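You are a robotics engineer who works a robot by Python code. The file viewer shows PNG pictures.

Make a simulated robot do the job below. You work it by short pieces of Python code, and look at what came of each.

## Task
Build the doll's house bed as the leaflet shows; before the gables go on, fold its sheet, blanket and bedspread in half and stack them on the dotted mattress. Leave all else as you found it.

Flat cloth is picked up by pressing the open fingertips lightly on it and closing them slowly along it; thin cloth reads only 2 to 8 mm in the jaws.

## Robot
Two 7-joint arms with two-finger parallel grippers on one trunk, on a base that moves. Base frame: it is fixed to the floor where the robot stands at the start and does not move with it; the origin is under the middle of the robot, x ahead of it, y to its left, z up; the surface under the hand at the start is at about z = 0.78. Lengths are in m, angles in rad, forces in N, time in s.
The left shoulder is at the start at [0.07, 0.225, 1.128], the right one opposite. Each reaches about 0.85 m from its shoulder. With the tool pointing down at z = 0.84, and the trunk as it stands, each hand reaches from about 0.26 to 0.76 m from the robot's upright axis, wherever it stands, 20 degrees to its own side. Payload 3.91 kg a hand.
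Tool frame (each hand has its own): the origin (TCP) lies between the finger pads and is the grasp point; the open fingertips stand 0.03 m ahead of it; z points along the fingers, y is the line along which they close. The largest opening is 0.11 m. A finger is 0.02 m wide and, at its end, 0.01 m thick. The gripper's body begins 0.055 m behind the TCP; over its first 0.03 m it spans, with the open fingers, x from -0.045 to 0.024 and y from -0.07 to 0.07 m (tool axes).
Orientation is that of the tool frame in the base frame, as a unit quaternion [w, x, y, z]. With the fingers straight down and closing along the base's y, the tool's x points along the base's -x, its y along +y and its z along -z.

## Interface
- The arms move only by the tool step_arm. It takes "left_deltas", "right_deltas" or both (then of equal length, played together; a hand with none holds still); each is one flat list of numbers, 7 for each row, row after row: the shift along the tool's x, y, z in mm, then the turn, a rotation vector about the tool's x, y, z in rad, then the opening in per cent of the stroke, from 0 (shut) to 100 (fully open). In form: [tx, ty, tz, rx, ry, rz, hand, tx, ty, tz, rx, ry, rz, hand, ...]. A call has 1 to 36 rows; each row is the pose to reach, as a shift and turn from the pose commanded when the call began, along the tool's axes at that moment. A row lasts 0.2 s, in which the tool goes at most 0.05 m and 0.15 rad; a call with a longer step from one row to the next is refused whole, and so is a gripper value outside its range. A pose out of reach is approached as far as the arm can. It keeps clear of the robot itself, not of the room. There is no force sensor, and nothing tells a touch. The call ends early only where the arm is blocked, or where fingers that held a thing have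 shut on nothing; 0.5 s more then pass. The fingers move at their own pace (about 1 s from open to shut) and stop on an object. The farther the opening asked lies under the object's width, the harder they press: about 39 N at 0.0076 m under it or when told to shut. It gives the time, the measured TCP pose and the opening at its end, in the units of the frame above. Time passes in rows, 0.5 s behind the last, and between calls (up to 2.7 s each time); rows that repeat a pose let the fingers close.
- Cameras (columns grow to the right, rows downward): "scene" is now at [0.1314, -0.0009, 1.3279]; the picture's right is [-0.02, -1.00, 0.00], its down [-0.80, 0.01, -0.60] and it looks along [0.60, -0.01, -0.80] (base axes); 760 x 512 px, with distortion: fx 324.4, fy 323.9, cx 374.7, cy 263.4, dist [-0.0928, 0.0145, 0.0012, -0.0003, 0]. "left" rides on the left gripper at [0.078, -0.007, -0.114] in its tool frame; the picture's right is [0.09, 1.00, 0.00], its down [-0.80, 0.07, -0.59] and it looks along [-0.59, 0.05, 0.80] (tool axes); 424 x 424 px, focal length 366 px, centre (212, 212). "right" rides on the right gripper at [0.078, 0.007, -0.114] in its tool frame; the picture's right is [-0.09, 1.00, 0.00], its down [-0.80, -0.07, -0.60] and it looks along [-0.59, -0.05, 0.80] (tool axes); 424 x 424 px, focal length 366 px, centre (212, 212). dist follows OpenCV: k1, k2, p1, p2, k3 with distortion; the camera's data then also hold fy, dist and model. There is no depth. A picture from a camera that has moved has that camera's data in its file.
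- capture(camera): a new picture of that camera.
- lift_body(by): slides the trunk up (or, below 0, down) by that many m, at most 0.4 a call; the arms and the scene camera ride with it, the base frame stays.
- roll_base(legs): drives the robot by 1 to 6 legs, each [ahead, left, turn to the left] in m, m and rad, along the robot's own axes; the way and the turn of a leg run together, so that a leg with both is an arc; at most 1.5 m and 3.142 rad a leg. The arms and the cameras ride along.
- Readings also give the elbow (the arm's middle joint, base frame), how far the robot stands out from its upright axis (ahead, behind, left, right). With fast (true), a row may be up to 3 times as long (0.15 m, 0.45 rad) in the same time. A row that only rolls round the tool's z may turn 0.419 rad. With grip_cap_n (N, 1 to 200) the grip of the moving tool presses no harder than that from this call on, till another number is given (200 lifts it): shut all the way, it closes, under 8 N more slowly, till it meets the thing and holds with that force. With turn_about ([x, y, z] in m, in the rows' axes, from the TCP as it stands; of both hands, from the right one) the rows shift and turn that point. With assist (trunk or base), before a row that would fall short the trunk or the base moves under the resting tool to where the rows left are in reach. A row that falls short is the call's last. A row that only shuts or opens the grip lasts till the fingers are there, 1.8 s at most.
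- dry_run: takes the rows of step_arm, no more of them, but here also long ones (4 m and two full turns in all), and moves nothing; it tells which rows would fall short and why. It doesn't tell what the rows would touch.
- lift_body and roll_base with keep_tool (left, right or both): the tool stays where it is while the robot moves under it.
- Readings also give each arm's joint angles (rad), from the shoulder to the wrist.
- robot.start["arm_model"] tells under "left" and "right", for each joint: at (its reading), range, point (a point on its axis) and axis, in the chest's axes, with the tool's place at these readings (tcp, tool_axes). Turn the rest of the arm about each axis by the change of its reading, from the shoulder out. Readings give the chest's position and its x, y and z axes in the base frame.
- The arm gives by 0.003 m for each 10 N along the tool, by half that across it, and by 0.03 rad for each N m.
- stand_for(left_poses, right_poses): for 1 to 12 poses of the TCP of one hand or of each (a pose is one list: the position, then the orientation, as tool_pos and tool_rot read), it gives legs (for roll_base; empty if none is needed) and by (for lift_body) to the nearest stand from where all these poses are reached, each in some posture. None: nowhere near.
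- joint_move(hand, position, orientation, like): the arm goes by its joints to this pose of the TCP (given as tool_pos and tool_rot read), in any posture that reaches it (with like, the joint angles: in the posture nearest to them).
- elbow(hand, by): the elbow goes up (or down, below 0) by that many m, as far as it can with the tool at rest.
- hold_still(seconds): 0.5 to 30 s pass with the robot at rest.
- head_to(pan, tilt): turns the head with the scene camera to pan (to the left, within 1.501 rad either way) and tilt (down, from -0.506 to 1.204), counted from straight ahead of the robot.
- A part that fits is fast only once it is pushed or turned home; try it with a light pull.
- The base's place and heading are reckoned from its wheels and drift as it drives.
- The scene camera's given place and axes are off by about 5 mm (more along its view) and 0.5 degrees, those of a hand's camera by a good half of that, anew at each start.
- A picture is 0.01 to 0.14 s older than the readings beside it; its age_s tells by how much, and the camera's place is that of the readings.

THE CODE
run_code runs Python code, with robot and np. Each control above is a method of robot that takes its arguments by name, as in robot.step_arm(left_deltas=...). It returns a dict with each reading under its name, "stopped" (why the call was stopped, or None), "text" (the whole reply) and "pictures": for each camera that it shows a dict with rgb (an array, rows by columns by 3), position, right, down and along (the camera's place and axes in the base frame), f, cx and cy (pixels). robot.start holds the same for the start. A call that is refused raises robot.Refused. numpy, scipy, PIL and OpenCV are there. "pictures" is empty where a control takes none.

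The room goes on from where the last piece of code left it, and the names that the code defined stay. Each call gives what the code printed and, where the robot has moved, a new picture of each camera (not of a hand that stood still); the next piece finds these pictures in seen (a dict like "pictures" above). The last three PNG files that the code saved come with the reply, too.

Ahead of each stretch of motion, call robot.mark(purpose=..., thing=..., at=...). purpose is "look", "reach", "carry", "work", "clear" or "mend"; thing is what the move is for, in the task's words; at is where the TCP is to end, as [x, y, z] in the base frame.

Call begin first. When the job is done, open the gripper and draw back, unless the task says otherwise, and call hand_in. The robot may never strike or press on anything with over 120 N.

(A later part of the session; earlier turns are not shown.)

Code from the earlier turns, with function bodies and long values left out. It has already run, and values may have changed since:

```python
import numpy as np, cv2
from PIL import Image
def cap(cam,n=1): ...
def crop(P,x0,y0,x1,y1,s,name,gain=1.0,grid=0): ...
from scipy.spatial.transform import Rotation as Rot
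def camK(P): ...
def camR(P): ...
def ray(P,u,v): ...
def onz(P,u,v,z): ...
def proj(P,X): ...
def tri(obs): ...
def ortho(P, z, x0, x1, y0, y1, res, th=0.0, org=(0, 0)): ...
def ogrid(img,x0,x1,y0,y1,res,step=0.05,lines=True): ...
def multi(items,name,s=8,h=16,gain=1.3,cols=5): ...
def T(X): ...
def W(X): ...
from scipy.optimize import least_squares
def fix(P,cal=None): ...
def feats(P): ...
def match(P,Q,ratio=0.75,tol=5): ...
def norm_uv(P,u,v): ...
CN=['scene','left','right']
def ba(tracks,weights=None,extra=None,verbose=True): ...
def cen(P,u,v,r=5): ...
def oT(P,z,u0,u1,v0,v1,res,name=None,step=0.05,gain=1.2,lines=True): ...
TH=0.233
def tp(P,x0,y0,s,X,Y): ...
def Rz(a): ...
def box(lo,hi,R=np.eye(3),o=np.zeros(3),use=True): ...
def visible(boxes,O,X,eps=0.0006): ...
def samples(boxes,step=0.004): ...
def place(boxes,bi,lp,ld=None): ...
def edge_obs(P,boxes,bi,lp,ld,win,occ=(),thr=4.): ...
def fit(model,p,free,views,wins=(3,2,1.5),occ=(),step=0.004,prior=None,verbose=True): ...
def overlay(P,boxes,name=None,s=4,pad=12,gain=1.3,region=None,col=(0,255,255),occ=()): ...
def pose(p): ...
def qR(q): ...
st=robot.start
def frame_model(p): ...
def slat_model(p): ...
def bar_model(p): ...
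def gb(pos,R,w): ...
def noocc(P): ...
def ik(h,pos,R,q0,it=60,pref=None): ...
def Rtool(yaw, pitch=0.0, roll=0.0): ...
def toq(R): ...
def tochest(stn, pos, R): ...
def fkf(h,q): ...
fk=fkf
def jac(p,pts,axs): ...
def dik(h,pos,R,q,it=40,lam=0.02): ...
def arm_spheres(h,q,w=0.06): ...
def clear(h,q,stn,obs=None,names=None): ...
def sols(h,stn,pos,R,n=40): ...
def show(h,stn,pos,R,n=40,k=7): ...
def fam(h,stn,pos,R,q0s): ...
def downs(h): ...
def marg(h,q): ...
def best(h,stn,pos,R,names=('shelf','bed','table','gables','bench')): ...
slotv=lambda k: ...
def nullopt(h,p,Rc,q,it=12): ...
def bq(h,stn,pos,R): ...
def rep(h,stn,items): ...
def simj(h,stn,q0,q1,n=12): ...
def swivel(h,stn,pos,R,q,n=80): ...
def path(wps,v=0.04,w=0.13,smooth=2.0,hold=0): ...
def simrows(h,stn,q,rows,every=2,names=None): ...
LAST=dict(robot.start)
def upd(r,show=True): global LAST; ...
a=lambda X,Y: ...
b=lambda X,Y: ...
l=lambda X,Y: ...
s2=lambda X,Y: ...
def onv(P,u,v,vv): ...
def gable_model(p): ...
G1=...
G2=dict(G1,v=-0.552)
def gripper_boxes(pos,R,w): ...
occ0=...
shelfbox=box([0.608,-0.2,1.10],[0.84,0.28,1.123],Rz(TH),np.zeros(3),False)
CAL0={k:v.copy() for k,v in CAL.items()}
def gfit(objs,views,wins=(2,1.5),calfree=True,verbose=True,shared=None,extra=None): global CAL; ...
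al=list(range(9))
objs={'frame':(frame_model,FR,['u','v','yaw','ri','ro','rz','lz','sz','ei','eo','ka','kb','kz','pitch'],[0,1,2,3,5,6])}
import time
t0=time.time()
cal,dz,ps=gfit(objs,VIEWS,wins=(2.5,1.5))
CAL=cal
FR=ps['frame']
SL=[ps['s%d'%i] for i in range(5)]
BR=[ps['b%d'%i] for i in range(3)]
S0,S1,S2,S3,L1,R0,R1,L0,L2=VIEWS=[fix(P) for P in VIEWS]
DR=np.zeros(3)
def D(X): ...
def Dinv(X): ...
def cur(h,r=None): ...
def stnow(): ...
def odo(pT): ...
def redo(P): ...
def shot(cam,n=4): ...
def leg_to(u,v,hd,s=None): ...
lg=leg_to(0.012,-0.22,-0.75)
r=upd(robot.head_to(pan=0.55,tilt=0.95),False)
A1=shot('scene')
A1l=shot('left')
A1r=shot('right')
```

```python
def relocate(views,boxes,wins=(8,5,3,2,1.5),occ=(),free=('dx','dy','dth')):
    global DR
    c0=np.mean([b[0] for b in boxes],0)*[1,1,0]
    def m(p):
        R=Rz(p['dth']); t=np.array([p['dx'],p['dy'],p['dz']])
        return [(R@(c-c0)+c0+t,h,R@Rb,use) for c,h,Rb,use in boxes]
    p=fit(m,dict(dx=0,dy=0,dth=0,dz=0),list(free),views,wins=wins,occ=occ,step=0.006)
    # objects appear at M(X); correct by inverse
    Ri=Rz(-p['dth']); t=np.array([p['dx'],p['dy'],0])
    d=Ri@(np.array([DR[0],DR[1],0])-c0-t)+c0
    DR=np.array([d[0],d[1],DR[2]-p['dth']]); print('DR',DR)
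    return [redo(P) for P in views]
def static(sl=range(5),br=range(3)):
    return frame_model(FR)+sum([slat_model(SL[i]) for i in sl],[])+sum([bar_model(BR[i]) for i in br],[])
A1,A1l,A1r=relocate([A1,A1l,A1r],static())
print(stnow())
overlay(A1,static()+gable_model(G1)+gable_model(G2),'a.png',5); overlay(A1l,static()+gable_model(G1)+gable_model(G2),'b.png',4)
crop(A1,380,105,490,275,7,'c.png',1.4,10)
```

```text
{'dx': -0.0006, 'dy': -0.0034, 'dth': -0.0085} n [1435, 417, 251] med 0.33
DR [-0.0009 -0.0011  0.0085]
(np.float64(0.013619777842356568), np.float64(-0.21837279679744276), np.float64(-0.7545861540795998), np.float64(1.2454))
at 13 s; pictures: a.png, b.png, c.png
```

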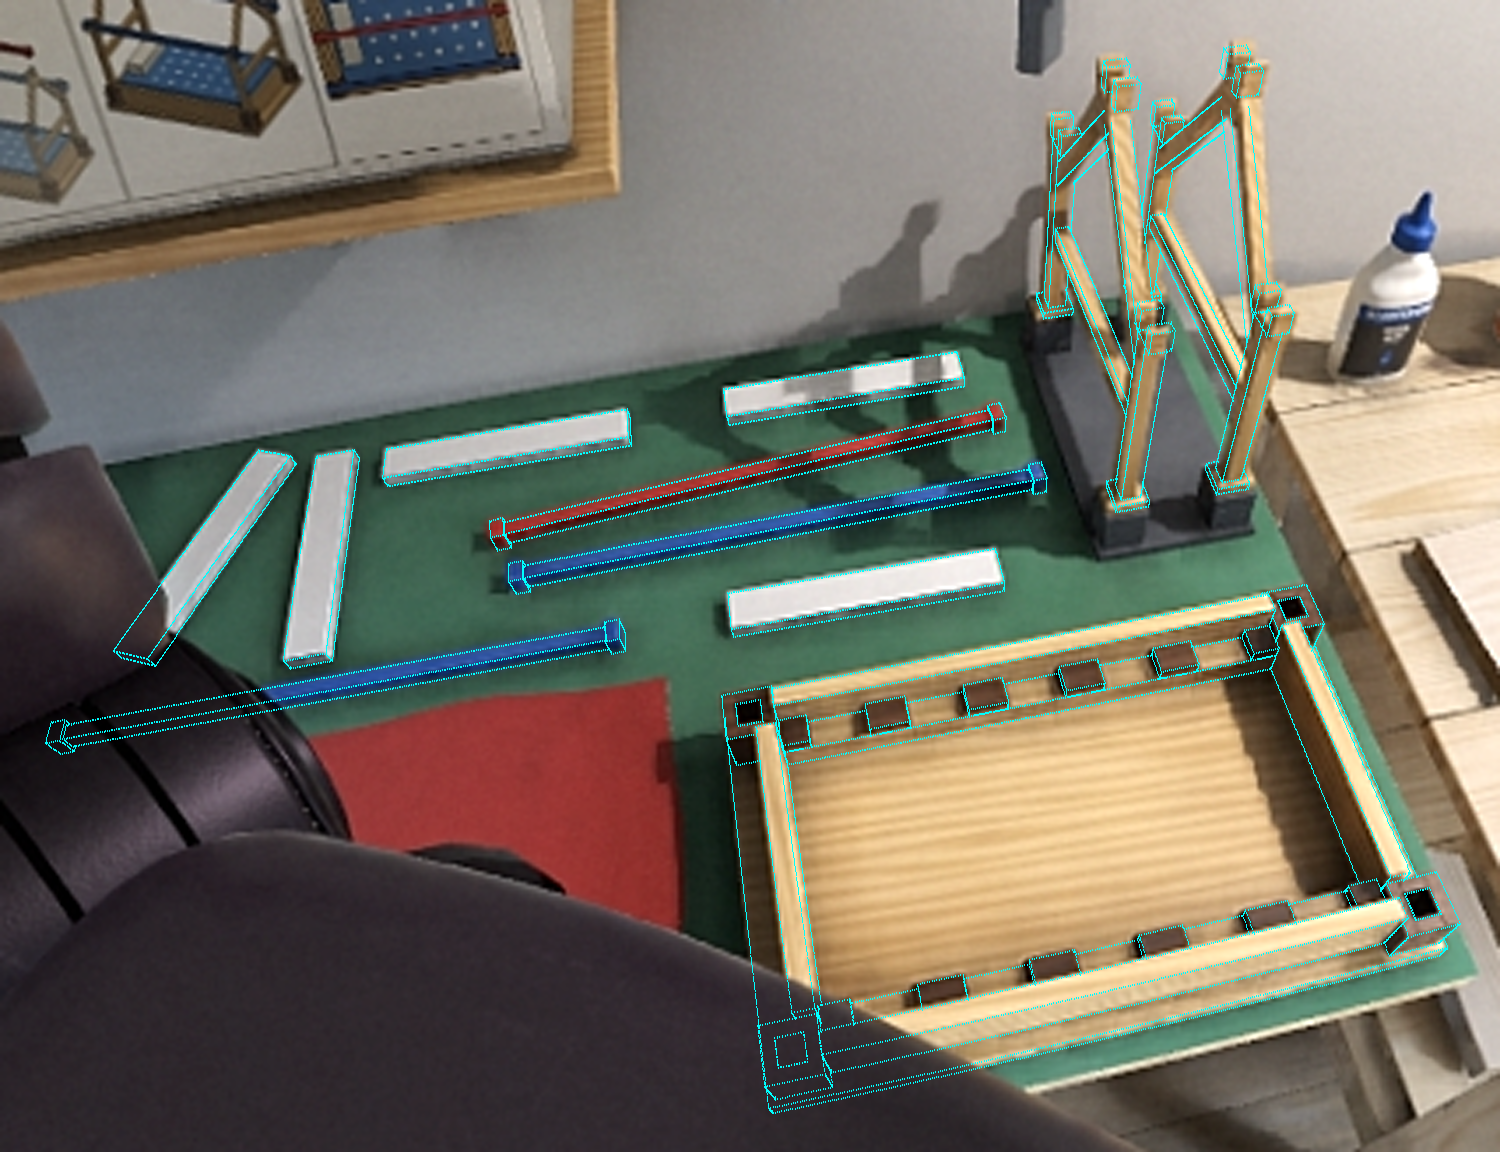

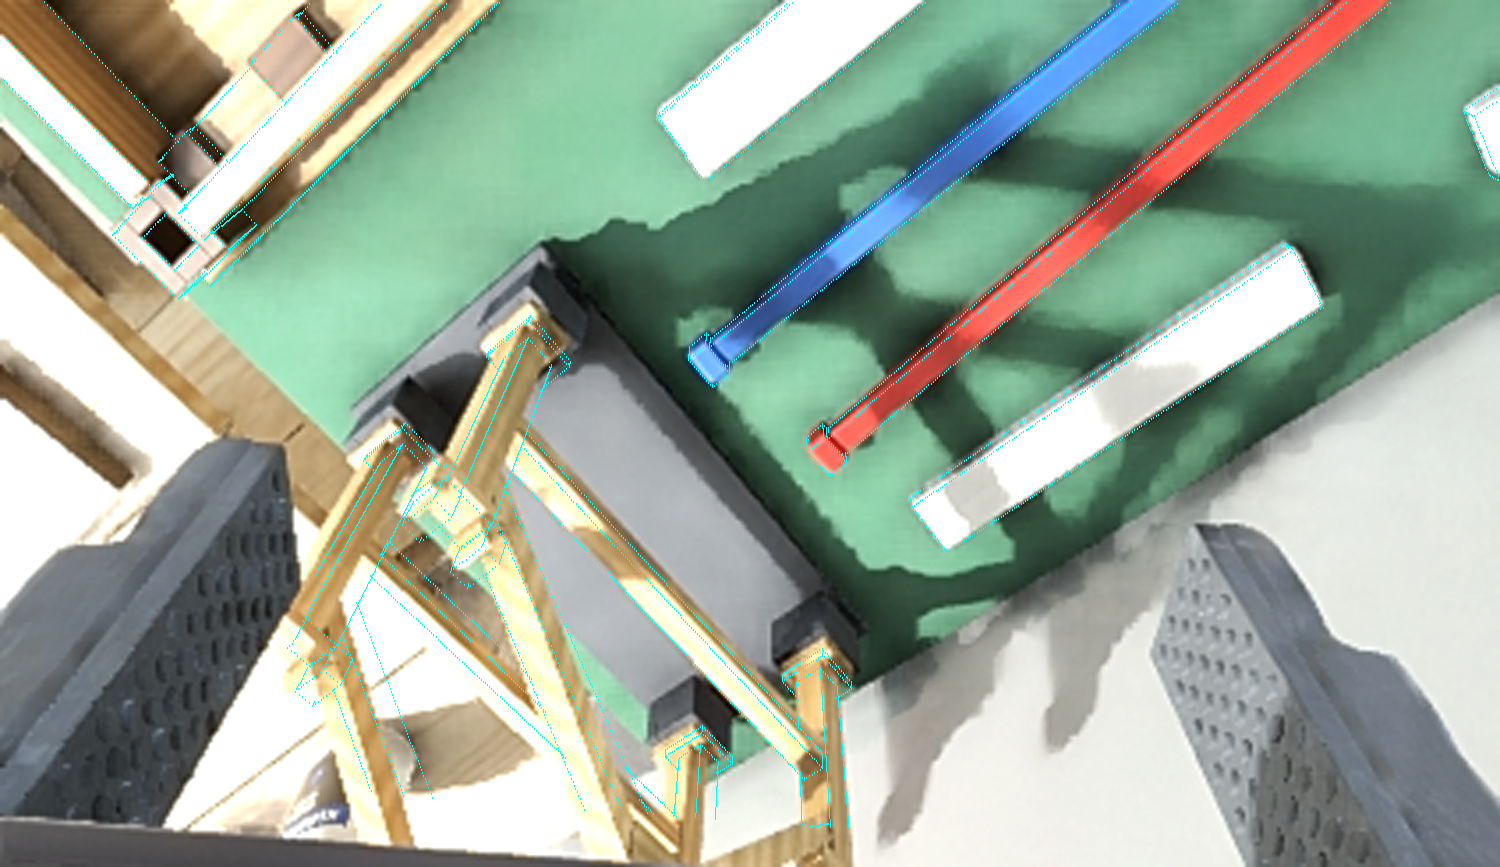

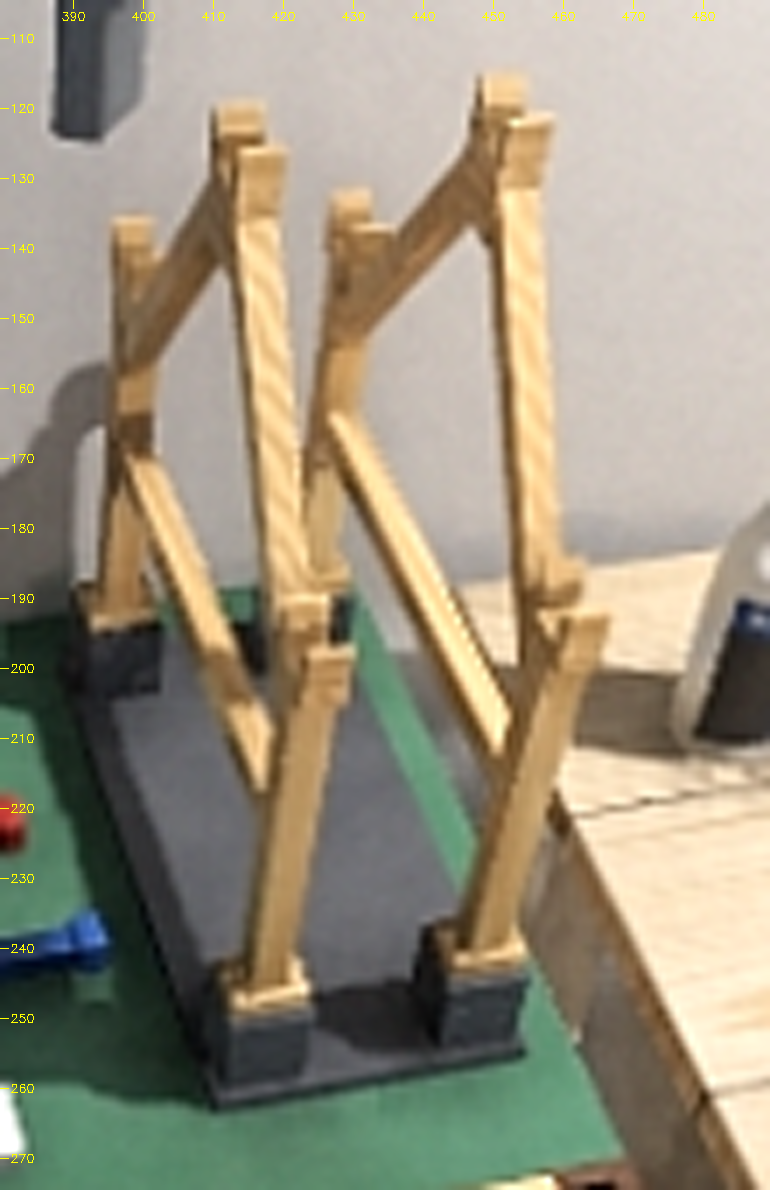

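```python
def deltas(ref,rows):
    p0,R0_=ref; out=[]
    for p,R,g in rows:
        out+=list((R0_.T@(np.array(p)-p0))*1000)+list(Rot.from_matrix(R0_.T@R).as_rotvec())+[float(np.clip(g,0,100))]
    return [round(float(x),4) for x in out]
GR={'left':100.,'right':100.}
CMD={}
def plan(hands,wps,refs=None,**kw):
    """wps: list of (pose per hand..., opts); pose=(pos,R,grip)"""
    refs=refs or {h:cur(h) for h in hands}
    W_=[{'h':[(*refs[h],GR[h]) for h in hands]}]
    for w in wps:
        w=list(w); o=w.pop() if isinstance(w[-1],dict) else {}
        hs=[tuple(w)] if len(hands)==1 else w
        W_.append(dict(o,h=[(np.array(p,float),R,g) for p,R,g in hs]))
    return refs,dict(zip(hands,path(W_,**kw)))
def run(refs,rows,dry=False,show=True,**kw):
    n=len(next(iter(rows.values()))); i=0; r=None
    while i<n:
        m=min(36,n-i) if n-i<=36 else int(np.ceil((n-i)/np.ceil((n-i)/36)))
        a={h+'_deltas':deltas(refs[h],rows[h][i:i+m]) for h in rows}
        if dry: return robot.dry_run(**a)['text']
        r=upd(robot.step_arm(**a,**kw),False); i+=m
        for h in rows: GR[h]=rows[h][i-1][2]; CMD[h]=rows[h][i-1][:2]
        refs={h:rows[h][i-1][:2] for h in rows}
        if r.get('stopped'): break
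    extra=[l for l in r['text'].split('\n') if not any(l.startswith(k) for k in ('clock','left_','right_','trunk travel','robot x','stands out','chest','head pan'))]
    if extra: print('\n'.join(extra))
    if show:
        for h in rows:
            p,R=cur(h); tp_,tR,_=rows[h][-1]
            c=clear(h,np.array(LAST[h+'_joint angles']),stnow()); kk=sorted(c,key=c.get)[:2]
            print(h,'n',n,p,'err mm',((p-tp_)*1000).round(1),'mrad',(Rot.from_matrix(R@tR.T).as_rotvec()*1000).round(0),'w',LAST[h+'_grip_width'],'q',LAST[h+'_joint angles'],'elb',T(D(LAST[h+'_elbow'])).round(3),{a:round(float(c[a]),3) for a in kk},'cz',LAST['chest position'][2])
    return r
def go(h,wps,dry=False,ref=None,step_kw={},**kw):
    hands=[h] if isinstance(h,str) else list(h)
    refs,rows=plan(hands,wps,ref,**kw)
    if dry: return run(refs,rows,True)
    return run(refs,rows,**step_kw)
P1=([0.62,-0.30,0.92],Rtool(np.radians(152),-0.8))
d=go('left',[(*P1,46)],dry=True); print(d)
robot.mark(purpose="reach", thing="slat", at=odo([0.577,-0.288,0.812]))
r=go('left',[(*P1,46)])
```

```text
every row is in reach
left joints allow a turn about the tool's z of: [5.061, -0.873]
left n 10 [ 0.6205 -0.3     0.9201] err mm [ 0.5 -0.   0.1] mrad [ 3. -1.  4.] w 0.0504 q [1.662, 1.408, -2.183, 2.105, -0.412, -0.799, 2.103] elb [0.467 0.067 1.24 ] {'shelf': 0.053, 'bed': 0.081} cz 1.2451
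at 16 s; pictures: scene, left
```

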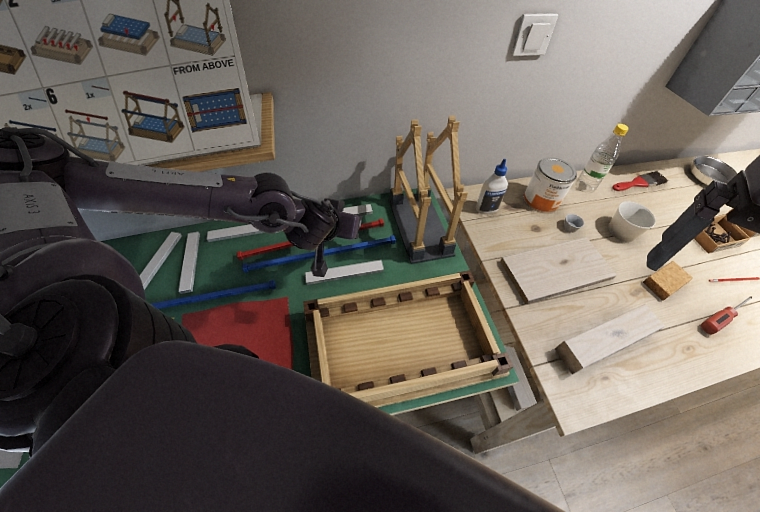

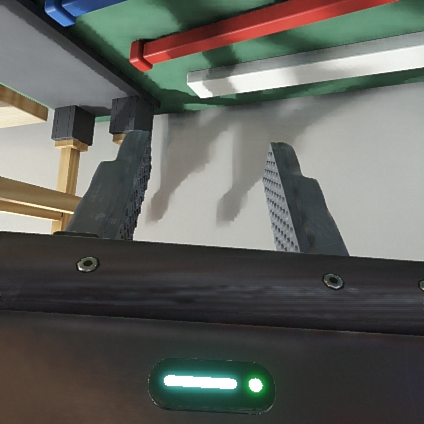

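```python
A2l=shot('left'); A2=shot('scene')
crop(A2,0,0,290,200,5,'a.png',1.7)
r=upd(robot.elbow(hand='left',by=-0.31)); print(r['text'])
```

```text
left [ 0.6207 -0.2999  0.9197] z [ 0.634 -0.334 -0.697] x [-0.615  0.328 -0.717] w 0.0504 q [-0.239, 1.012, -0.033, 2.094, -0.529, -0.927, 1.515]
right [ 0.1994 -0.6212  1.2258] z [-0.003 -0.001 -1.   ] x [-0.728  0.685  0.001] w 0.11 q [2.784, 0.532, -2.272, 1.934, -1.304, 0.932, 2.724]
stn [ 0.0134 -0.2174 -0.7545  1.2457] t 19.1
clock: 19.1
left_tool_pos: [0.6727, -0.1531, 0.9197]
left_tool_rot: [0.386, 0.121, 0.913, -0.05]
left_grip_width: 0.0504
left_joint angles: [-0.239, 1.012, -0.033, 2.094, -0.529, -0.927, 1.515]
left_elbow: [0.349, 0.178, 1.086]
left hand out of reach, approached as far as the arm can: row 1
right_tool_pos: [0.3335, -0.5602, 1.2258]
right_tool_rot: [-0.001, 0.262, 0.965, -0.001]
right_grip_width: 0.11
right_joint angles: [2.784, 0.532, -2.272, 1.934, -1.304, 0.932, 2.724]
right_elbow: [0.029, -0.612, 1.491]
trunk travel left (down, up): [-0.741, 0.199]
robot x, y, heading: [0.0606, -0.2095, -0.533]
stands out: [0.54, 0.26, 0.56, 0.44]
chest position: [0.0658, -0.2099, 1.2457]
chest axes: [[0.8628, -0.5056, -0.0029], [0.5056, 0.8628, -0.0009], [0.0029, -0.0007, 1.0]]
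head pan, tilt: [0.548, 0.949]
at 19 s; pictures: scene, a.png
```

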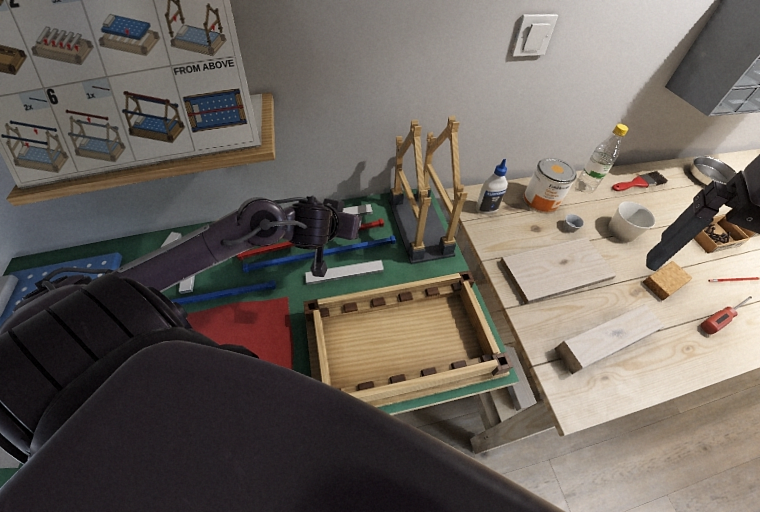

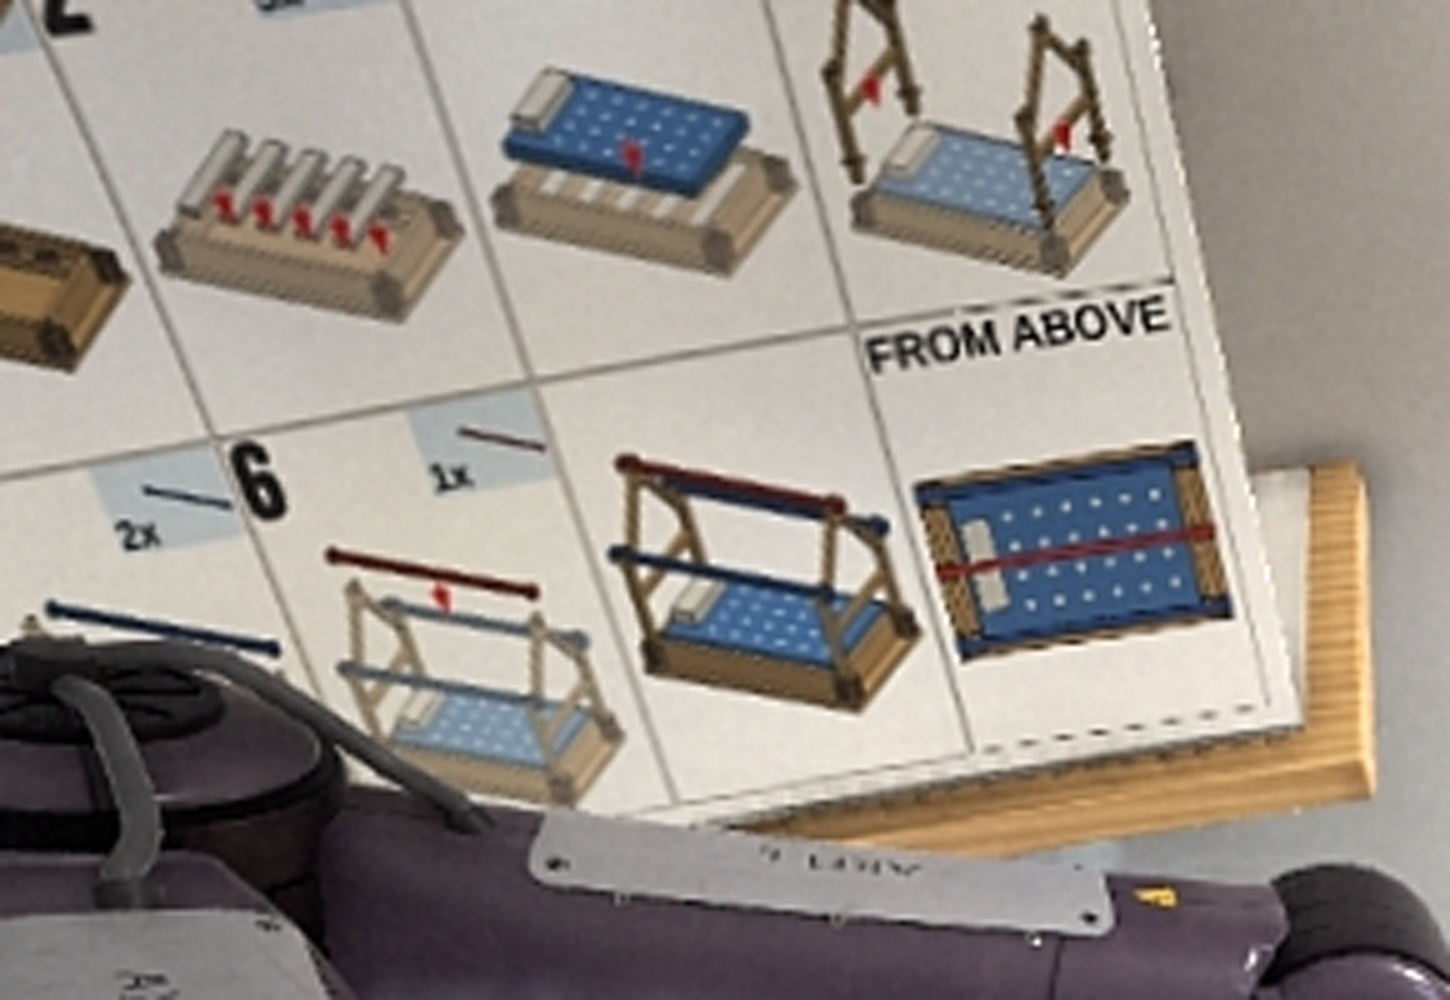

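```python
r=upd(robot.elbow(hand='left',by=-0.14)); print([l for l in r['text'].split('\n') if 'left' in l])
```

```text
left [ 0.6199 -0.3008  0.9201] z [ 0.634 -0.335 -0.697] x [-0.614  0.329 -0.717] w 0.0504 q [-0.208, 0.082, 0.305, 2.108, -0.246, -1.112, 0.307]
right [ 0.1982 -0.6224  1.2254] z [-0.003 -0.001 -1.   ] x [-0.728  0.685  0.001] w 0.11 q [2.784, 0.531, -2.272, 1.932, -1.306, 0.932, 2.723]
stn [ 0.0124 -0.2185 -0.7546  1.2451] t 21.0
['left_tool_pos: [0.6722, -0.1542, 0.9201]', 'left_tool_rot: [0.386, 0.122, 0.913, -0.05]', 'left_grip_width: 0.0504', 'left_joint angles: [-0.208, 0.082, 0.305, 2.108, -0.246, -1.112, 0.307]', 'left_elbow: [0.215, -0.002, 0.949]', 'trunk travel left (down, up): [-0.741, 0.199]']
at 21 s; pictures: scene
```

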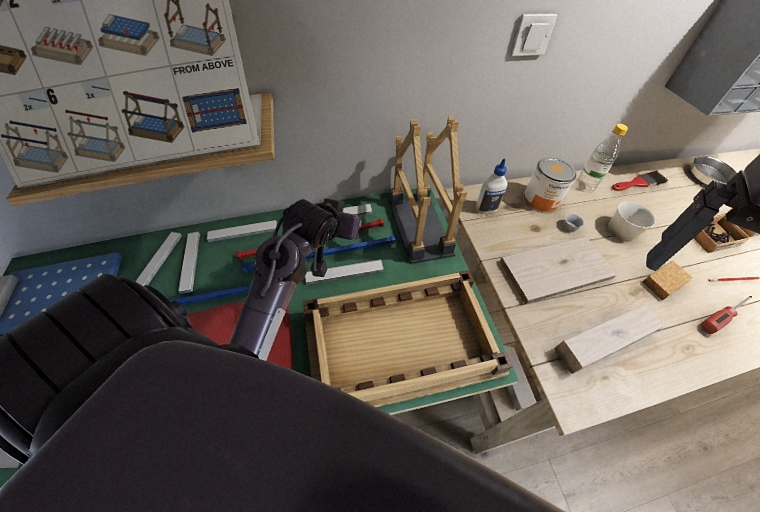

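```python
s=SL[4]
wp=[([0.59,-0.29,0.885],Rtool(np.radians(125),-0.2),46),([s['u'],s['v'],0.86],Rtool(s['yaw']),46)]
print(go('left',wp,dry=True))
r=go('left',wp)
A3l=shot('left'); A3=shot('scene')
overlay(A3l,static(),'a.png',3)
```

```text
every row is in reach
left joints allow a turn about the tool's z of: [4.363, -1.745]
left n 13 [ 0.5756 -0.2873  0.8605] err mm [-1.2  0.3  0.5] mrad [-2.  3.  4.] w 0.0504 q [1.103, 1.08, -1.342, 1.641, -1.393, -0.225, 1.257] elb [ 0.497 -0.014  1.179] {'shelf': 0.003, 'bed': 0.083} cz 1.2458
at 28 s; pictures: scene, left, a.png
```

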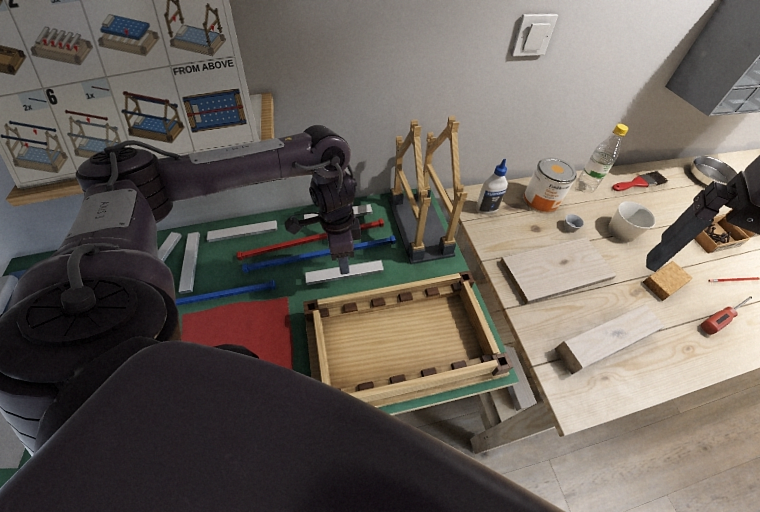

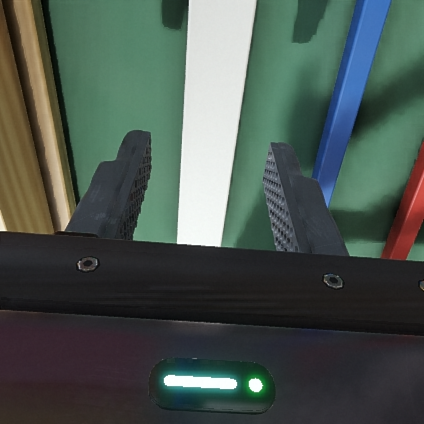

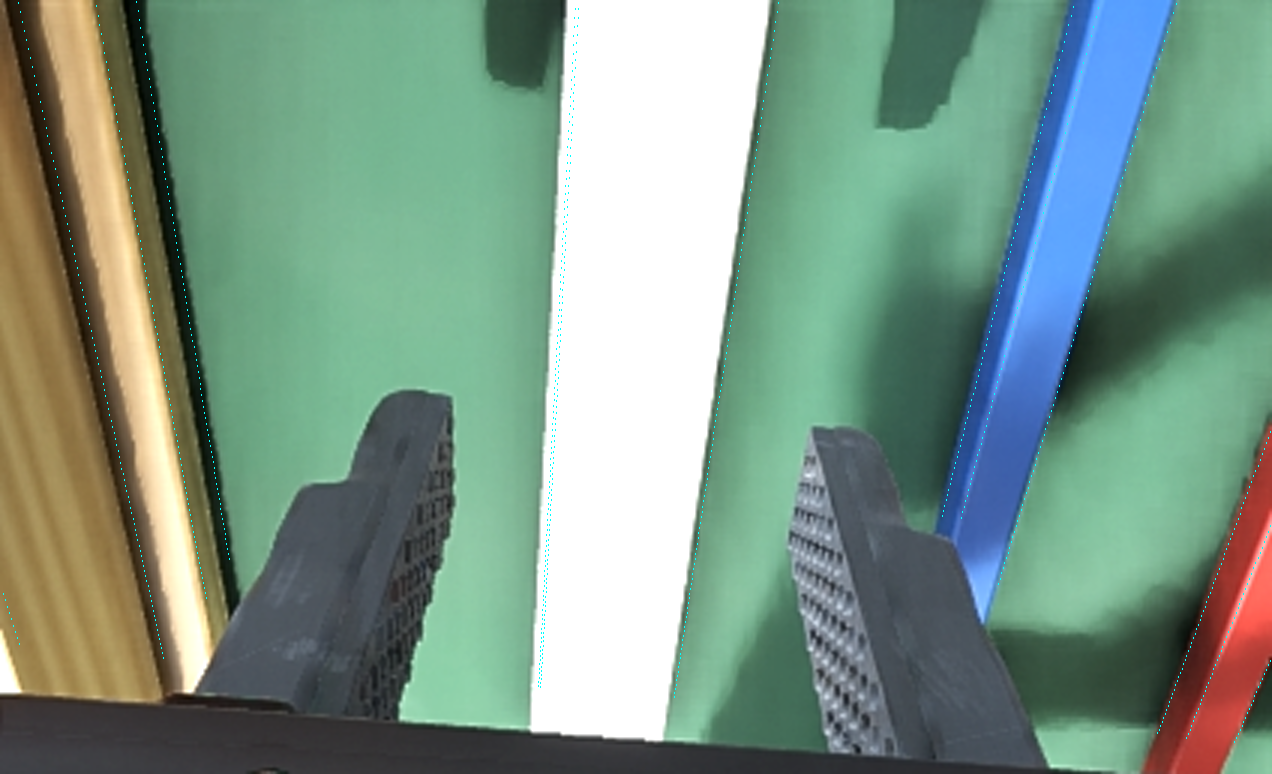

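```python
def show_arm(P,h,name,region,s=3):
    S=arm_spheres(h,np.array(P['q'][h])); stn=stnow()
    C=W((S[:,:3]+[0.004,0,0])@Rz(stn[2]).T+[stn[0],stn[1],stn[3]])
    x0,y0,x1,y1=region; im=cv2.resize(np.clip(P['rgb'][y0:y1,x0:x1]*2.0,0,255).astype(np.uint8),None,fx=s,fy=s,interpolation=cv2.INTER_CUBIC)
    for c,r_ in zip(C,S[:,3]):
        d=c-P['position']; d/=np.linalg.norm(d); a=np.cross(d,[0,0,1.]); a/=np.linalg.norm(a); b=np.cross(d,a)
        t=np.linspace(0,2*np.pi,40)[:,None]; uv=proj(P,c+r_*(a*np.cos(t)+b*np.sin(t)))
        cv2.polylines(im,[((uv-[x0,y0]+0.5)*s).astype(np.int32)],True,(0,255,255),1)
    Image.fromarray(im).save(name)
show_arm(A3,'left','a.png',(40,80,420,330),3.5)
print('leaflet change',np.abs(A3['rgb'][0:120,100:240].astype(int)-A1['rgb'][0:120,100:240]).mean())
multi([(L0,79.5,126),(L0,337,148.5),(L0,84,162),(L0,326,183),(A3l,150.5,132),(A3l,271,142.5),(A3l,151,168),(A3l,263,178),(R0,82.5,153),(R0,338,131.5),(R0,94,188),(R0,334,168)],'b.png',s=12,h=12,cols=4)
```

```text
leaflet change 6.450873015873016
at 28 s; pictures: a.png, b.png
```

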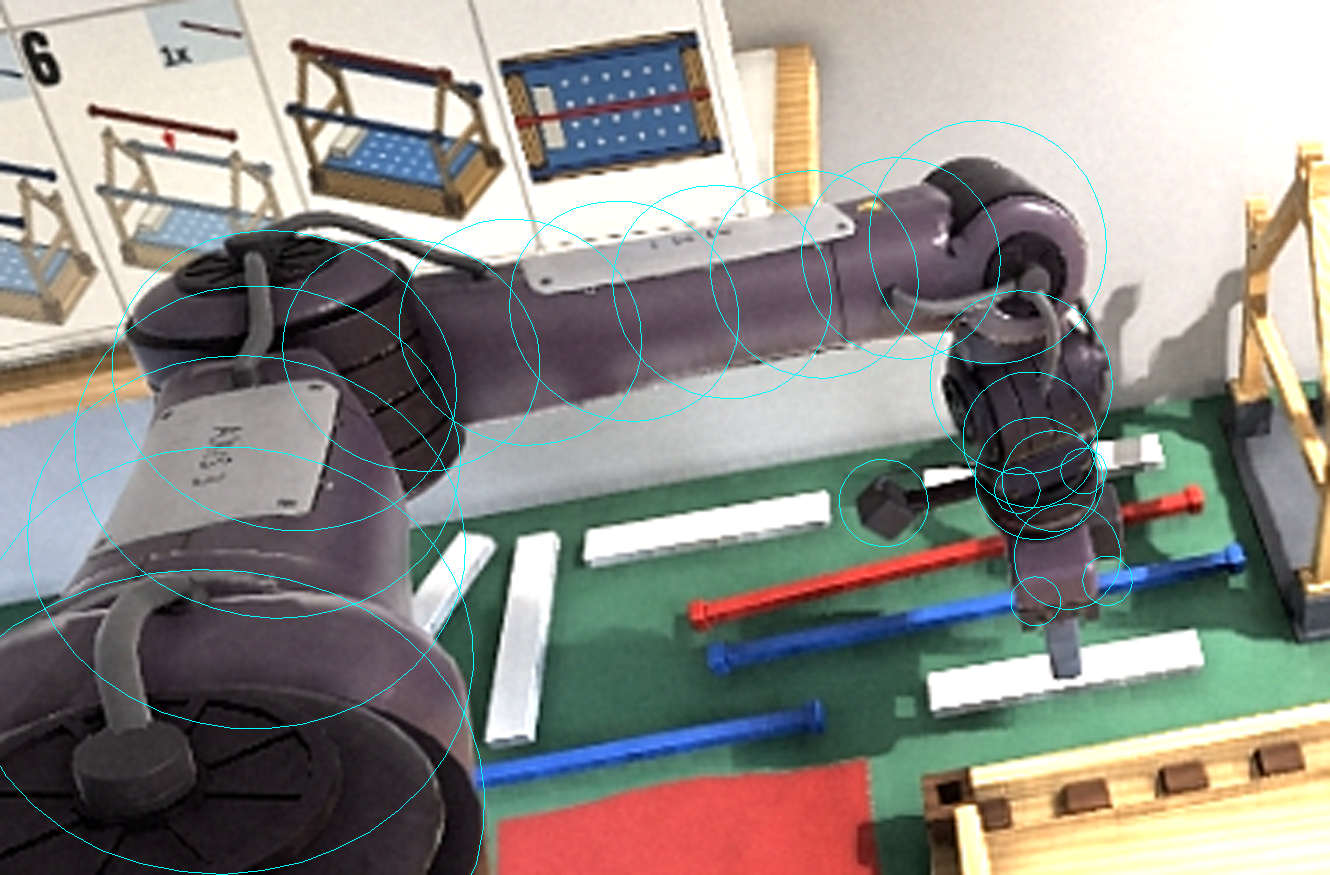

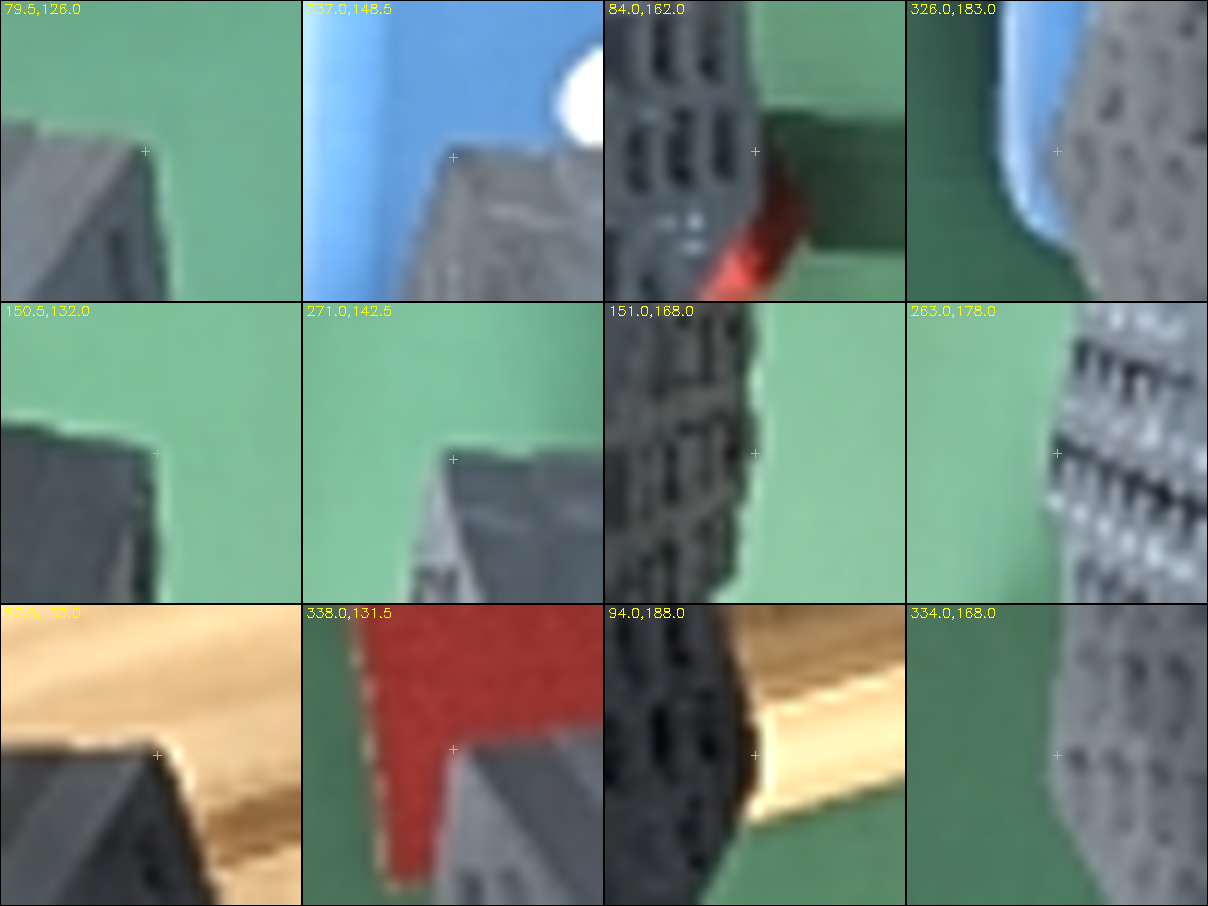

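```python
def arm_spheres(h,q,w=0.06):
    p,R,pts,axs=fk(h,q); S=[]
    for t in np.linspace(0.2,1,5): S.append((*(pts[1]+(pts[3]-pts[1])*t),0.05 if t<1 else 0.062))
    for t in np.linspace(0.15,0.9,10): S.append((*(pts[3]+(pts[4]-pts[3])*t),0.033))
    S.append((*pts[4],0.046)); S.append((*pts[5],0.04))
    for l in ([0,0,-0.15,.036],[0,0,-0.12,.034],[0.085,0,-0.12,.022],[-0.01,0.028,-0.08,.028],[-0.01,-0.028,-0.08,.028],[0.012,0.044,-0.067,.013],[0.012,-0.044,-0.067,.013],[-0.032,0.044,-0.08,.013],[-0.032,-0.044,-0.08,.013]):
        S.append((*(p+R@np.array(l[:3])),l[3]))
    return np.array(S)
# nominal mounts from readings
L0['tool']={h:(np.array(st[h+'_tool_pos']),qR(st[h+'_tool_rot']),0.11) for h in ('left','right')}; R0['tool']=L0['tool']
MOUNT={}
def mount(Ps):
    Rs=[];ts=[]
    for P in Ps:
        p,R,w=P['tool'][P['cam']]; raw=P['raw']; Rs.append(camR(raw)@R); ts.append(R.T@(np.array(raw['position'])-p))
    print(np.array(ts).round(4)); print((Rot.from_matrix(Rs)*Rot.from_matrix(Rs).mean().inv()).as_rotvec().round(4))
    return Rot.from_matrix(Rs).mean().as_matrix(),np.mean(ts,0)
MOUNT['left']=mount([L0,L2,A1l,A2l,A3l]); MOUNT['right']=mount([R0,R1,A1r]); print(MOUNT)
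FING=[('left',0.11,-1,1,79.9,125.3),('left',0.11,1,1,336.8,147.8),('left',0.11,-1,-1,84.8,165.5),('left',0.11,1,-1,325.3,185.5),
('left',0.0504,-1,1,150.3,131.5),('left',0.0504,1,1,270.2,141.8),('right',0.11,-1,1,82.9,152.1),('right',0.11,1,1,337.7,131.4),('right',0.11,-1,-1,94.4,190.3),('right',0.11,1,-1,333.3,170.3)]
def toolcam(h,cal=None):
    R,t=MOUNT[h]; return fix(dict(cam=h,position=t,right=R[0],down=R[1],along=R[2],f=366.4,cx=212.,cy=212.),cal)
def fing_res(cal,g):
    r=[]
    for h,w,sy,sx,u,v in FING:
        r.append((proj(toolcam(h,cal),[sx*g[0],sy*(w/2-g[1]),g[2]])[0]-[u,v])/(0.5 if sx>0 else np.array([0.5,1.5])))
    return np.r_[np.concatenate(r),(g-[0.008,0,0.03])/[0.002,0.0004,0.0007]]
def gfit(objs,views,wins=(2,1.5),verbose=True):
    names=list(objs); ps={n:dict(objs[n][1]) for n in names}
    sig={'scene':np.array([.0007,.0007,.0004,.0006,.0006,.0015]),'left':np.array([.005]*3+[.0025,.0025,.004]),'right':np.array([.005]*3+[.0025,.0025,.004])}
    mu={'scene':CAL0['scene'],'left':np.zeros(6),'right':np.zeros(6)}
    cal={k:v.copy() for k,v in CAL.items()}; dz=0.; g=np.array([0.008,0,0.03])
    sts=sorted({P.get('stn',0) for P in views}-{0}); so=np.zeros((len(sts),3)); pv=np.zeros((len(views),6))
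    def mk(P,c,d,so):
        raw=P['raw']
        if P.get('stn',0):
            o=so[sts.index(P['stn'])]; R=Rz(o[2]); raw={'position':R@raw['position']+[o[0],o[1],0],'right':R@raw['right'],'down':R@raw['down'],'along':R@raw['along']}
        Q={k:P[k] for k in ('cam','f','cx','cy','fy','dist') if k in P}; Q['raw']=raw
        return fix(Q,{P['cam']:c[P['cam']]+d})
    for win in wins:
        vs=[]
        for P,d in zip(views,pv):
            Q=dict(P); Q.update(mk(P,cal,d,so)); vs.append(Q)
        data=[]
        for n in names:
            model,_,free,vi=objs[n]; q=dict(ps[n]); q['z']+=dz; boxes=model(q); bi,lp,ld=samples(boxes,0.005)
            data.append((bi,lp,[(j,)+edge_obs(vs[j],boxes,bi,lp,ld,win*views[j].get('win',1)) for j in range(len(views)) if any(views[j] is V for V in vi)]))
        def unpack(x):
            c={k:x[6*i:6*i+6] for i,k in enumerate(CN)}; k=22; out={}
            so=x[k:k+3*len(sts)].reshape(-1,3); k+=3*len(sts)
            for n in names:
                free=objs[n][2]; q=dict(ps[n]); q.update(zip(free,x[k:k+len(free)])); k+=len(free); out[n]=q
            return c,x[18],x[19:22],so,out,x[k:].reshape(-1,6)
        def f(x):
            c,dz_,g,so,qs,pv=unpack(x); r=[]
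            vs=[mk(P,c,d,so) for P,d in zip(views,pv)]
            for n,(bi,lp,obs) in zip(names,data):
                q=dict(qs[n]); q['z']+=dz_; X=place(objs[n][0](q),bi,lp)
                for j,i,uv,nn in obs:
                    if len(i):
                        e=((proj(vs[j],X[i])-uv)*nn).sum(1)/(0.3*views[j].get('win',1))
                        r.append(np.sign(e)*np.sqrt(np.log1p(e*e))*min(1,np.sqrt(25/len(i))))
            for k in CN: r.append((c[k]-mu[k])/sig[k])
            r.append([dz_/0.003]); r.append((pv/np.array([.0006]*3+[.0004]*3)).ravel()); r.append(fing_res(c,g)); r.append(so.ravel()/0.01)
            return np.concatenate(r)
        x0=np.concatenate([cal[k] for k in CN]+[[dz],g,so.ravel()]+[[ps[n][k] for k in objs[n][2]] for n in names]+[pv.ravel()])
        s=least_squares(f,x0,x_scale=0.001,max_nfev=8)
        cal,dz,g,so,ps,pv=unpack(s.x)
    sd=np.sqrt(np.diag(np.linalg.pinv(s.jac.T@s.jac)))
    if verbose:
        for i,k in enumerate(CN): print(k,(cal[k]*1000).round(1),'+-',(sd[6*i:6*i+6]*1000).round(1))
        print('dz',round(dz,4),sd[18].round(4),'finger',g,fing_res(cal,g).round(1)); print('perview max',np.abs(pv*1000).max(1).round(1)); print('stations',dict(zip(sts,so)))
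        for n in names: print(n,{k:round(float(ps[n][k]),4) for k in objs[n][2]})
    return cal,dz,ps,dict(zip(sts,so))
for P in (A1,A1l,A1r,A2l,A3l): P['stn']=1
A3l['win']=2; A2l['win']=2
V=[S0,S1,S2,S3,L1,R0,R1,L0,L2,A1,A1l,A1r,A2l,A3l]
objs={'frame':(frame_model,FR,['u','v','yaw','ri','ro','rz','lz','sz','ei','eo','ka','kb','kz','pitch'],V)}
for i in range(5): objs['s%d'%i]=(slat_model,SL[i],['u','v','yaw'],V)
for i in range(3): objs['b%d'%i]=(bar_model,BR[i],['u','v','yaw'],V)
t0=time.time(); cal,dz,ps,so=gfit(objs,V,wins=(2.5,1.5)); print(time.time()-t0)
```

```text
[[ 0.0779 -0.006  -0.1137]
 [ 0.0781 -0.0061 -0.1134]
 [ 0.0786 -0.0063 -0.1134]
 [ 0.0784 -0.0062 -0.1134]
 [ 0.0787 -0.0065 -0.1137]]
[[-0.001  -0.0005 -0.0005]
 [ 0.0007 -0.0006 -0.0004]
 [ 0.0006 -0.0001  0.0001]
 [ 0.0006 -0.0001 -0.0005]
 [-0.0009  0.0013  0.0013]]
[[ 0.078   0.0065 -0.1144]
 [ 0.0784  0.0069 -0.1143]
 [ 0.0782  0.0067 -0.1142]]
[[ 0.0004 -0.0002 -0.0001]
 [ 0.0002 -0.0001 -0.0003]
 [-0.0006  0.0003  0.0004]]
{'left': (array([[ 0.0874,  0.9962,  0.    ],
       [-0.8022,  0.0704, -0.5928],
       [-0.5906,  0.0518,  0.8053]]), array([ 0.0784, -0.0062, -0.1135])), 'right': (array([[-0.088 ,  0.9961, -0.0002],
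       [-0.8022, -0.071 , -0.5928],
       [-0.5905, -0.052 ,  0.8053]]), array([ 0.0782,  0.0067, -0.1143]))}
scene [-1.1 -1.1 -9.2 -0.8 -0.2 -1.2] +- [0.4 0.4 0.3 0.3 0.4 0.4]
left [ 1.5  3.2  7.1  1.5  2.9 -2.1] +- [0.9 0.9 0.6 0.2 0.4 0.4]
right [-0.  -6.8 -0.5 -0.1  0.6 -2.5] +- [0.9 0.9 0.6 0.2 0.4 0.5]
dz 0.0008 0.0004 finger [ 0.0097 -0.0007  0.0297] [-0.1  0.1  0.3  0.2  0.5 -0.1 -0.8 -0.3  0.1  0.1 -0.5  0.4 -0.7 -0.3  0.7  0.   0.3 -1.  -0.6  0.3  0.8 -1.9 -0.4]
perview max [0.2 0.4 0.1 0.3 0.3 0.2 0.3 0.1 0.4 0.6 0.3 0.3 0.4 0.6]
stations {1: array([ 0.0004, -0.    , -0.0005])}
frame {'u': 0.3729, 'v': -0.3774, 'yaw': -0.0011, 'ri': 0.0961, 'ro': 0.108, 'rz': 0.0601, 'lz': 0.0323, 'sz': 0.0413, 'ei': 0.1592, 'eo': 0.1713, 'ka': 0.1001, 'kb': 0.175, 'kz': 0.0503, 'pitch': 0.0619}
s0 {'u': 0.7188, 'v': 0.1908, 'yaw': -0.4292}
s1 {'u': 0.6981, 'v': 0.1014, 'yaw': -0.0008}
s2 {'u': 0.7716, 'v': -0.0346, 'yaw': 1.562}
s3 {'u': 0.7749, 'v': -0.3016, 'yaw': 1.5691}
s4 {'u': 0.576, 'v': -0.2876, 'yaw': 1.5543}
b0 {'u': 0.5752, 'v': 0.0772, 'yaw': 1.5698}
b1 {'u': 0.6439, 'v': -0.2376, 'yaw': 1.5913}
b2 {'u': 0.6979, 'v': -0.2221, 'yaw': 1.6509}
15.410622119903564
at 28 s; pictures: none, as the robot has not moved
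```

```python
def apply_fit(cal,dz,ps,so,curstn):
    global CAL,FR,SL,BR,DR,ZT
    CAL=cal; ZT=FR['z']+dz
    FR=dict(ps['frame'],z=ZT); SL=[dict(ps.get('s%d'%i,SL[i]),z=ZT) for i in range(5)]; BR=[dict(ps.get('b%d'%i,BR[i]),z=ZT) for i in range(3)]
    if curstn in so:
        o=so[curstn]; d=Rz(o[2])@np.array([DR[0],DR[1],0])+[o[0],o[1],0]; DR=np.array([d[0],d[1],DR[2]+o[2]])
apply_fit(cal,dz,ps,so,1)
S0,S1,S2,S3,L1,R0,R1,L0,L2=[fix(P) for P in (S0,S1,S2,S3,L1,R0,R1,L0,L2)]
A1,A1l,A1r,A2l,A3l=[redo(P) for P in (A1,A1l,A1r,A2l,A3l)]
s=SL[4]; zg=ZT+0.0315
def slot(k): 
    R=Rz(FR['yaw']); return np.array([FR['u'],FR['v'],0])+R@np.array([0,(3-k)*FR['pitch'],0])
g=np.array([s['u'],s['v'],zg])
r=go('left',[(g,Rtool(s['yaw']),46,{'v':0.025})])
robot.mark(purpose="carry", thing="slat", at=odo(slot(5)+[0,0,0.845]))
def grip(h,val,n=1,**kw):
    hs=[h] if isinstance(h,str) else h
    r=upd(robot.step_arm(**{k+'_deltas':[0,0,0,0,0,0,val]*n for k in hs},**kw),False)
    for k in hs: GR[k]=val; print(k,'w',LAST[k+'_grip_width'],cur(k)[0])
    return r
r=grip('left',0)
sp=slot(5)
wp=[(g+[-0.005,0,0.04],Rtool(s['yaw']),0),(g+[-0.04,-0.03,0.085],Rtool(s['yaw']-0.15),0),(sp+[0,0,0.90],Rtool(FR['yaw']),0),(sp+[0,0,0.879],Rtool(FR['yaw']),0)]
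print(go('left',wp,dry=True))
refs,rows=plan(['left'],wp); simrows('left',stnow(),np.array(LAST['left_joint angles']),rows['left'],2)
```

```text
left joints allow a turn about the tool's z of: [4.363, -1.92]
left n 4 [ 0.5763 -0.2869  0.8124] err mm [0.3 0.7 0.1] mrad [-2. -1. -6.] w 0.0504 q [1.084, 1.044, -1.463, 1.564, -1.243, -0.237, 1.199] elb [ 0.498 -0.024  1.17 ] {'shelf': 0.013, 'bed': 0.043} cz 1.2463
left w 0.0288 [ 0.5766 -0.2867  0.8124]
every row is in reach
0 [ 0.575 -0.287  0.823] [ 1.1   1.04 -1.46  1.57 -1.27 -0.23  1.21] e0.000 [ 0.22  0.47 -0.07] {'shelf': 0.013, 'bed': 0.049}
2 [ 0.55  -0.306  0.878] [ 1.18  1.05 -1.41  1.71 -1.42 -0.21  1.28] e0.000 [ 0.22  0.47 -0.06] {'shelf': 0.034, 'bed': 0.092}
4 [ 0.515 -0.341  0.898] [ 1.28  0.96 -1.47  1.78 -1.47 -0.19  1.21] e0.000 [ 0.25  0.46 -0.05] {'shelf': 0.036, 'gables': 0.062}
6 [ 0.485 -0.375  0.898] [ 1.32  0.84 -1.52  1.77 -1.47 -0.19  1.07] e0.000 [ 0.27  0.43 -0.05] {'shelf': 0.033, 'gables': 0.064}
8 [ 0.455 -0.409  0.899] [ 1.35  0.71 -1.56  1.75 -1.47 -0.19  0.92] e0.000 [ 0.3   0.41 -0.05] {'shelf': 0.034, 'gables': 0.072}
10 [ 0.425 -0.442  0.899] [ 1.37  0.58 -1.59  1.7  -1.47 -0.18  0.75] e0.000 [ 0.32  0.37 -0.05] {'shelf': 0.04, 'gables': 0.066}
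12 [ 0.395 -0.476  0.9  ] [ 1.39  0.44 -1.61  1.63 -1.46 -0.16  0.56] e0.000 [ 0.34  0.33 -0.05] {'shelf': 0.054, 'gables': 0.075}
14 [ 0.374 -0.5    0.887] [ 1.39  0.34 -1.65  1.55 -1.43 -0.17  0.4 ] e0.000 [ 0.35  0.31 -0.05] {'shelf': 0.073, 'gables': 0.094}
15 [ 0.373 -0.501  0.879] [ 1.38  0.33 -1.66  1.54 -1.42 -0.18  0.39] e0.000 [ 0.35  0.3  -0.06] {'shelf': 0.075, 'bed': 0.09}
at 30 s; pictures: scene, left
```

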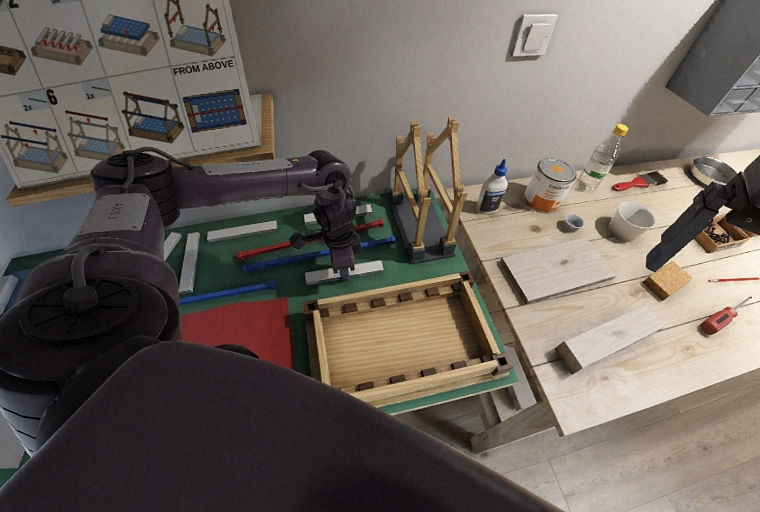

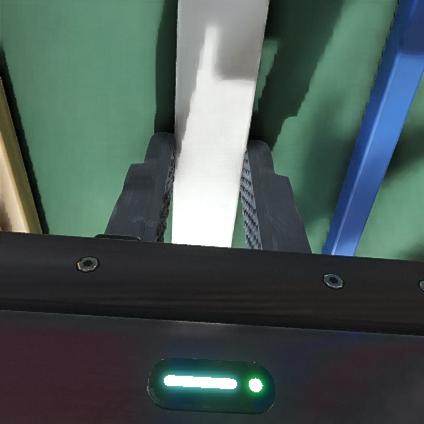

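```python
r=go('left',wp)
A4=shot('scene',6); A4l=shot('left'); A4r=shot('right')
def held_slat(P,views,off=0.,h='left',free=('u','v','yaw')):
    p,R=cur(h); c=p+R@np.array([off,0,0.0315-0.005]); yaw=np.arctan2(R[1,0],R[0,0])
    s=dict(u=c[0],v=c[1],z=c[2]-0.005,yaw=yaw,l=0.095,w=0.015,h=0.01); print('expected',{k:round(float(s[k]),4) for k in ('u','v','z','yaw')})
    return fit(slat_model,s,list(free),views,wins=(3,2,1.5),step=0.002)
hs=held_slat(A4,[A4,A4r])
fr=fit(frame_model,FR,['u','v','yaw'],[A4,A4r],wins=(2,1.5),occ=slat_model(hs))
overlay(A4,frame_model(FR)+slat_model(hs),'a.png',7); overlay(A4r,frame_model(FR)+slat_model(hs),'b.png',6)
```

```text
left joints allow a turn about the tool's z of: [3.84, -2.618]
left n 16 [ 0.3725 -0.5022  0.8776] err mm [-0.3 -0.9 -1.4] mrad [-1. -6.  7.] w 0.0288 q [1.618, 0.279, -1.965, 1.613, -1.19, 0.019, 0.52] elb [ 0.476 -0.257  1.251] {'shelf': 0.085, 'bed': 0.092} cz 1.2444
expected {'u': 0.3727, 'v': -0.5022, 'z': 0.8461, 'yaw': 0.0056}
{'u': 0.3733, 'v': -0.5036, 'yaw': 0.0027} n [82, 34] med 0.49
{'u': 0.3738, 'v': -0.3776, 'yaw': -0.0024} n [686, 220] med 0.26
at 34 s; pictures: scene, left, a.png, b.png
```

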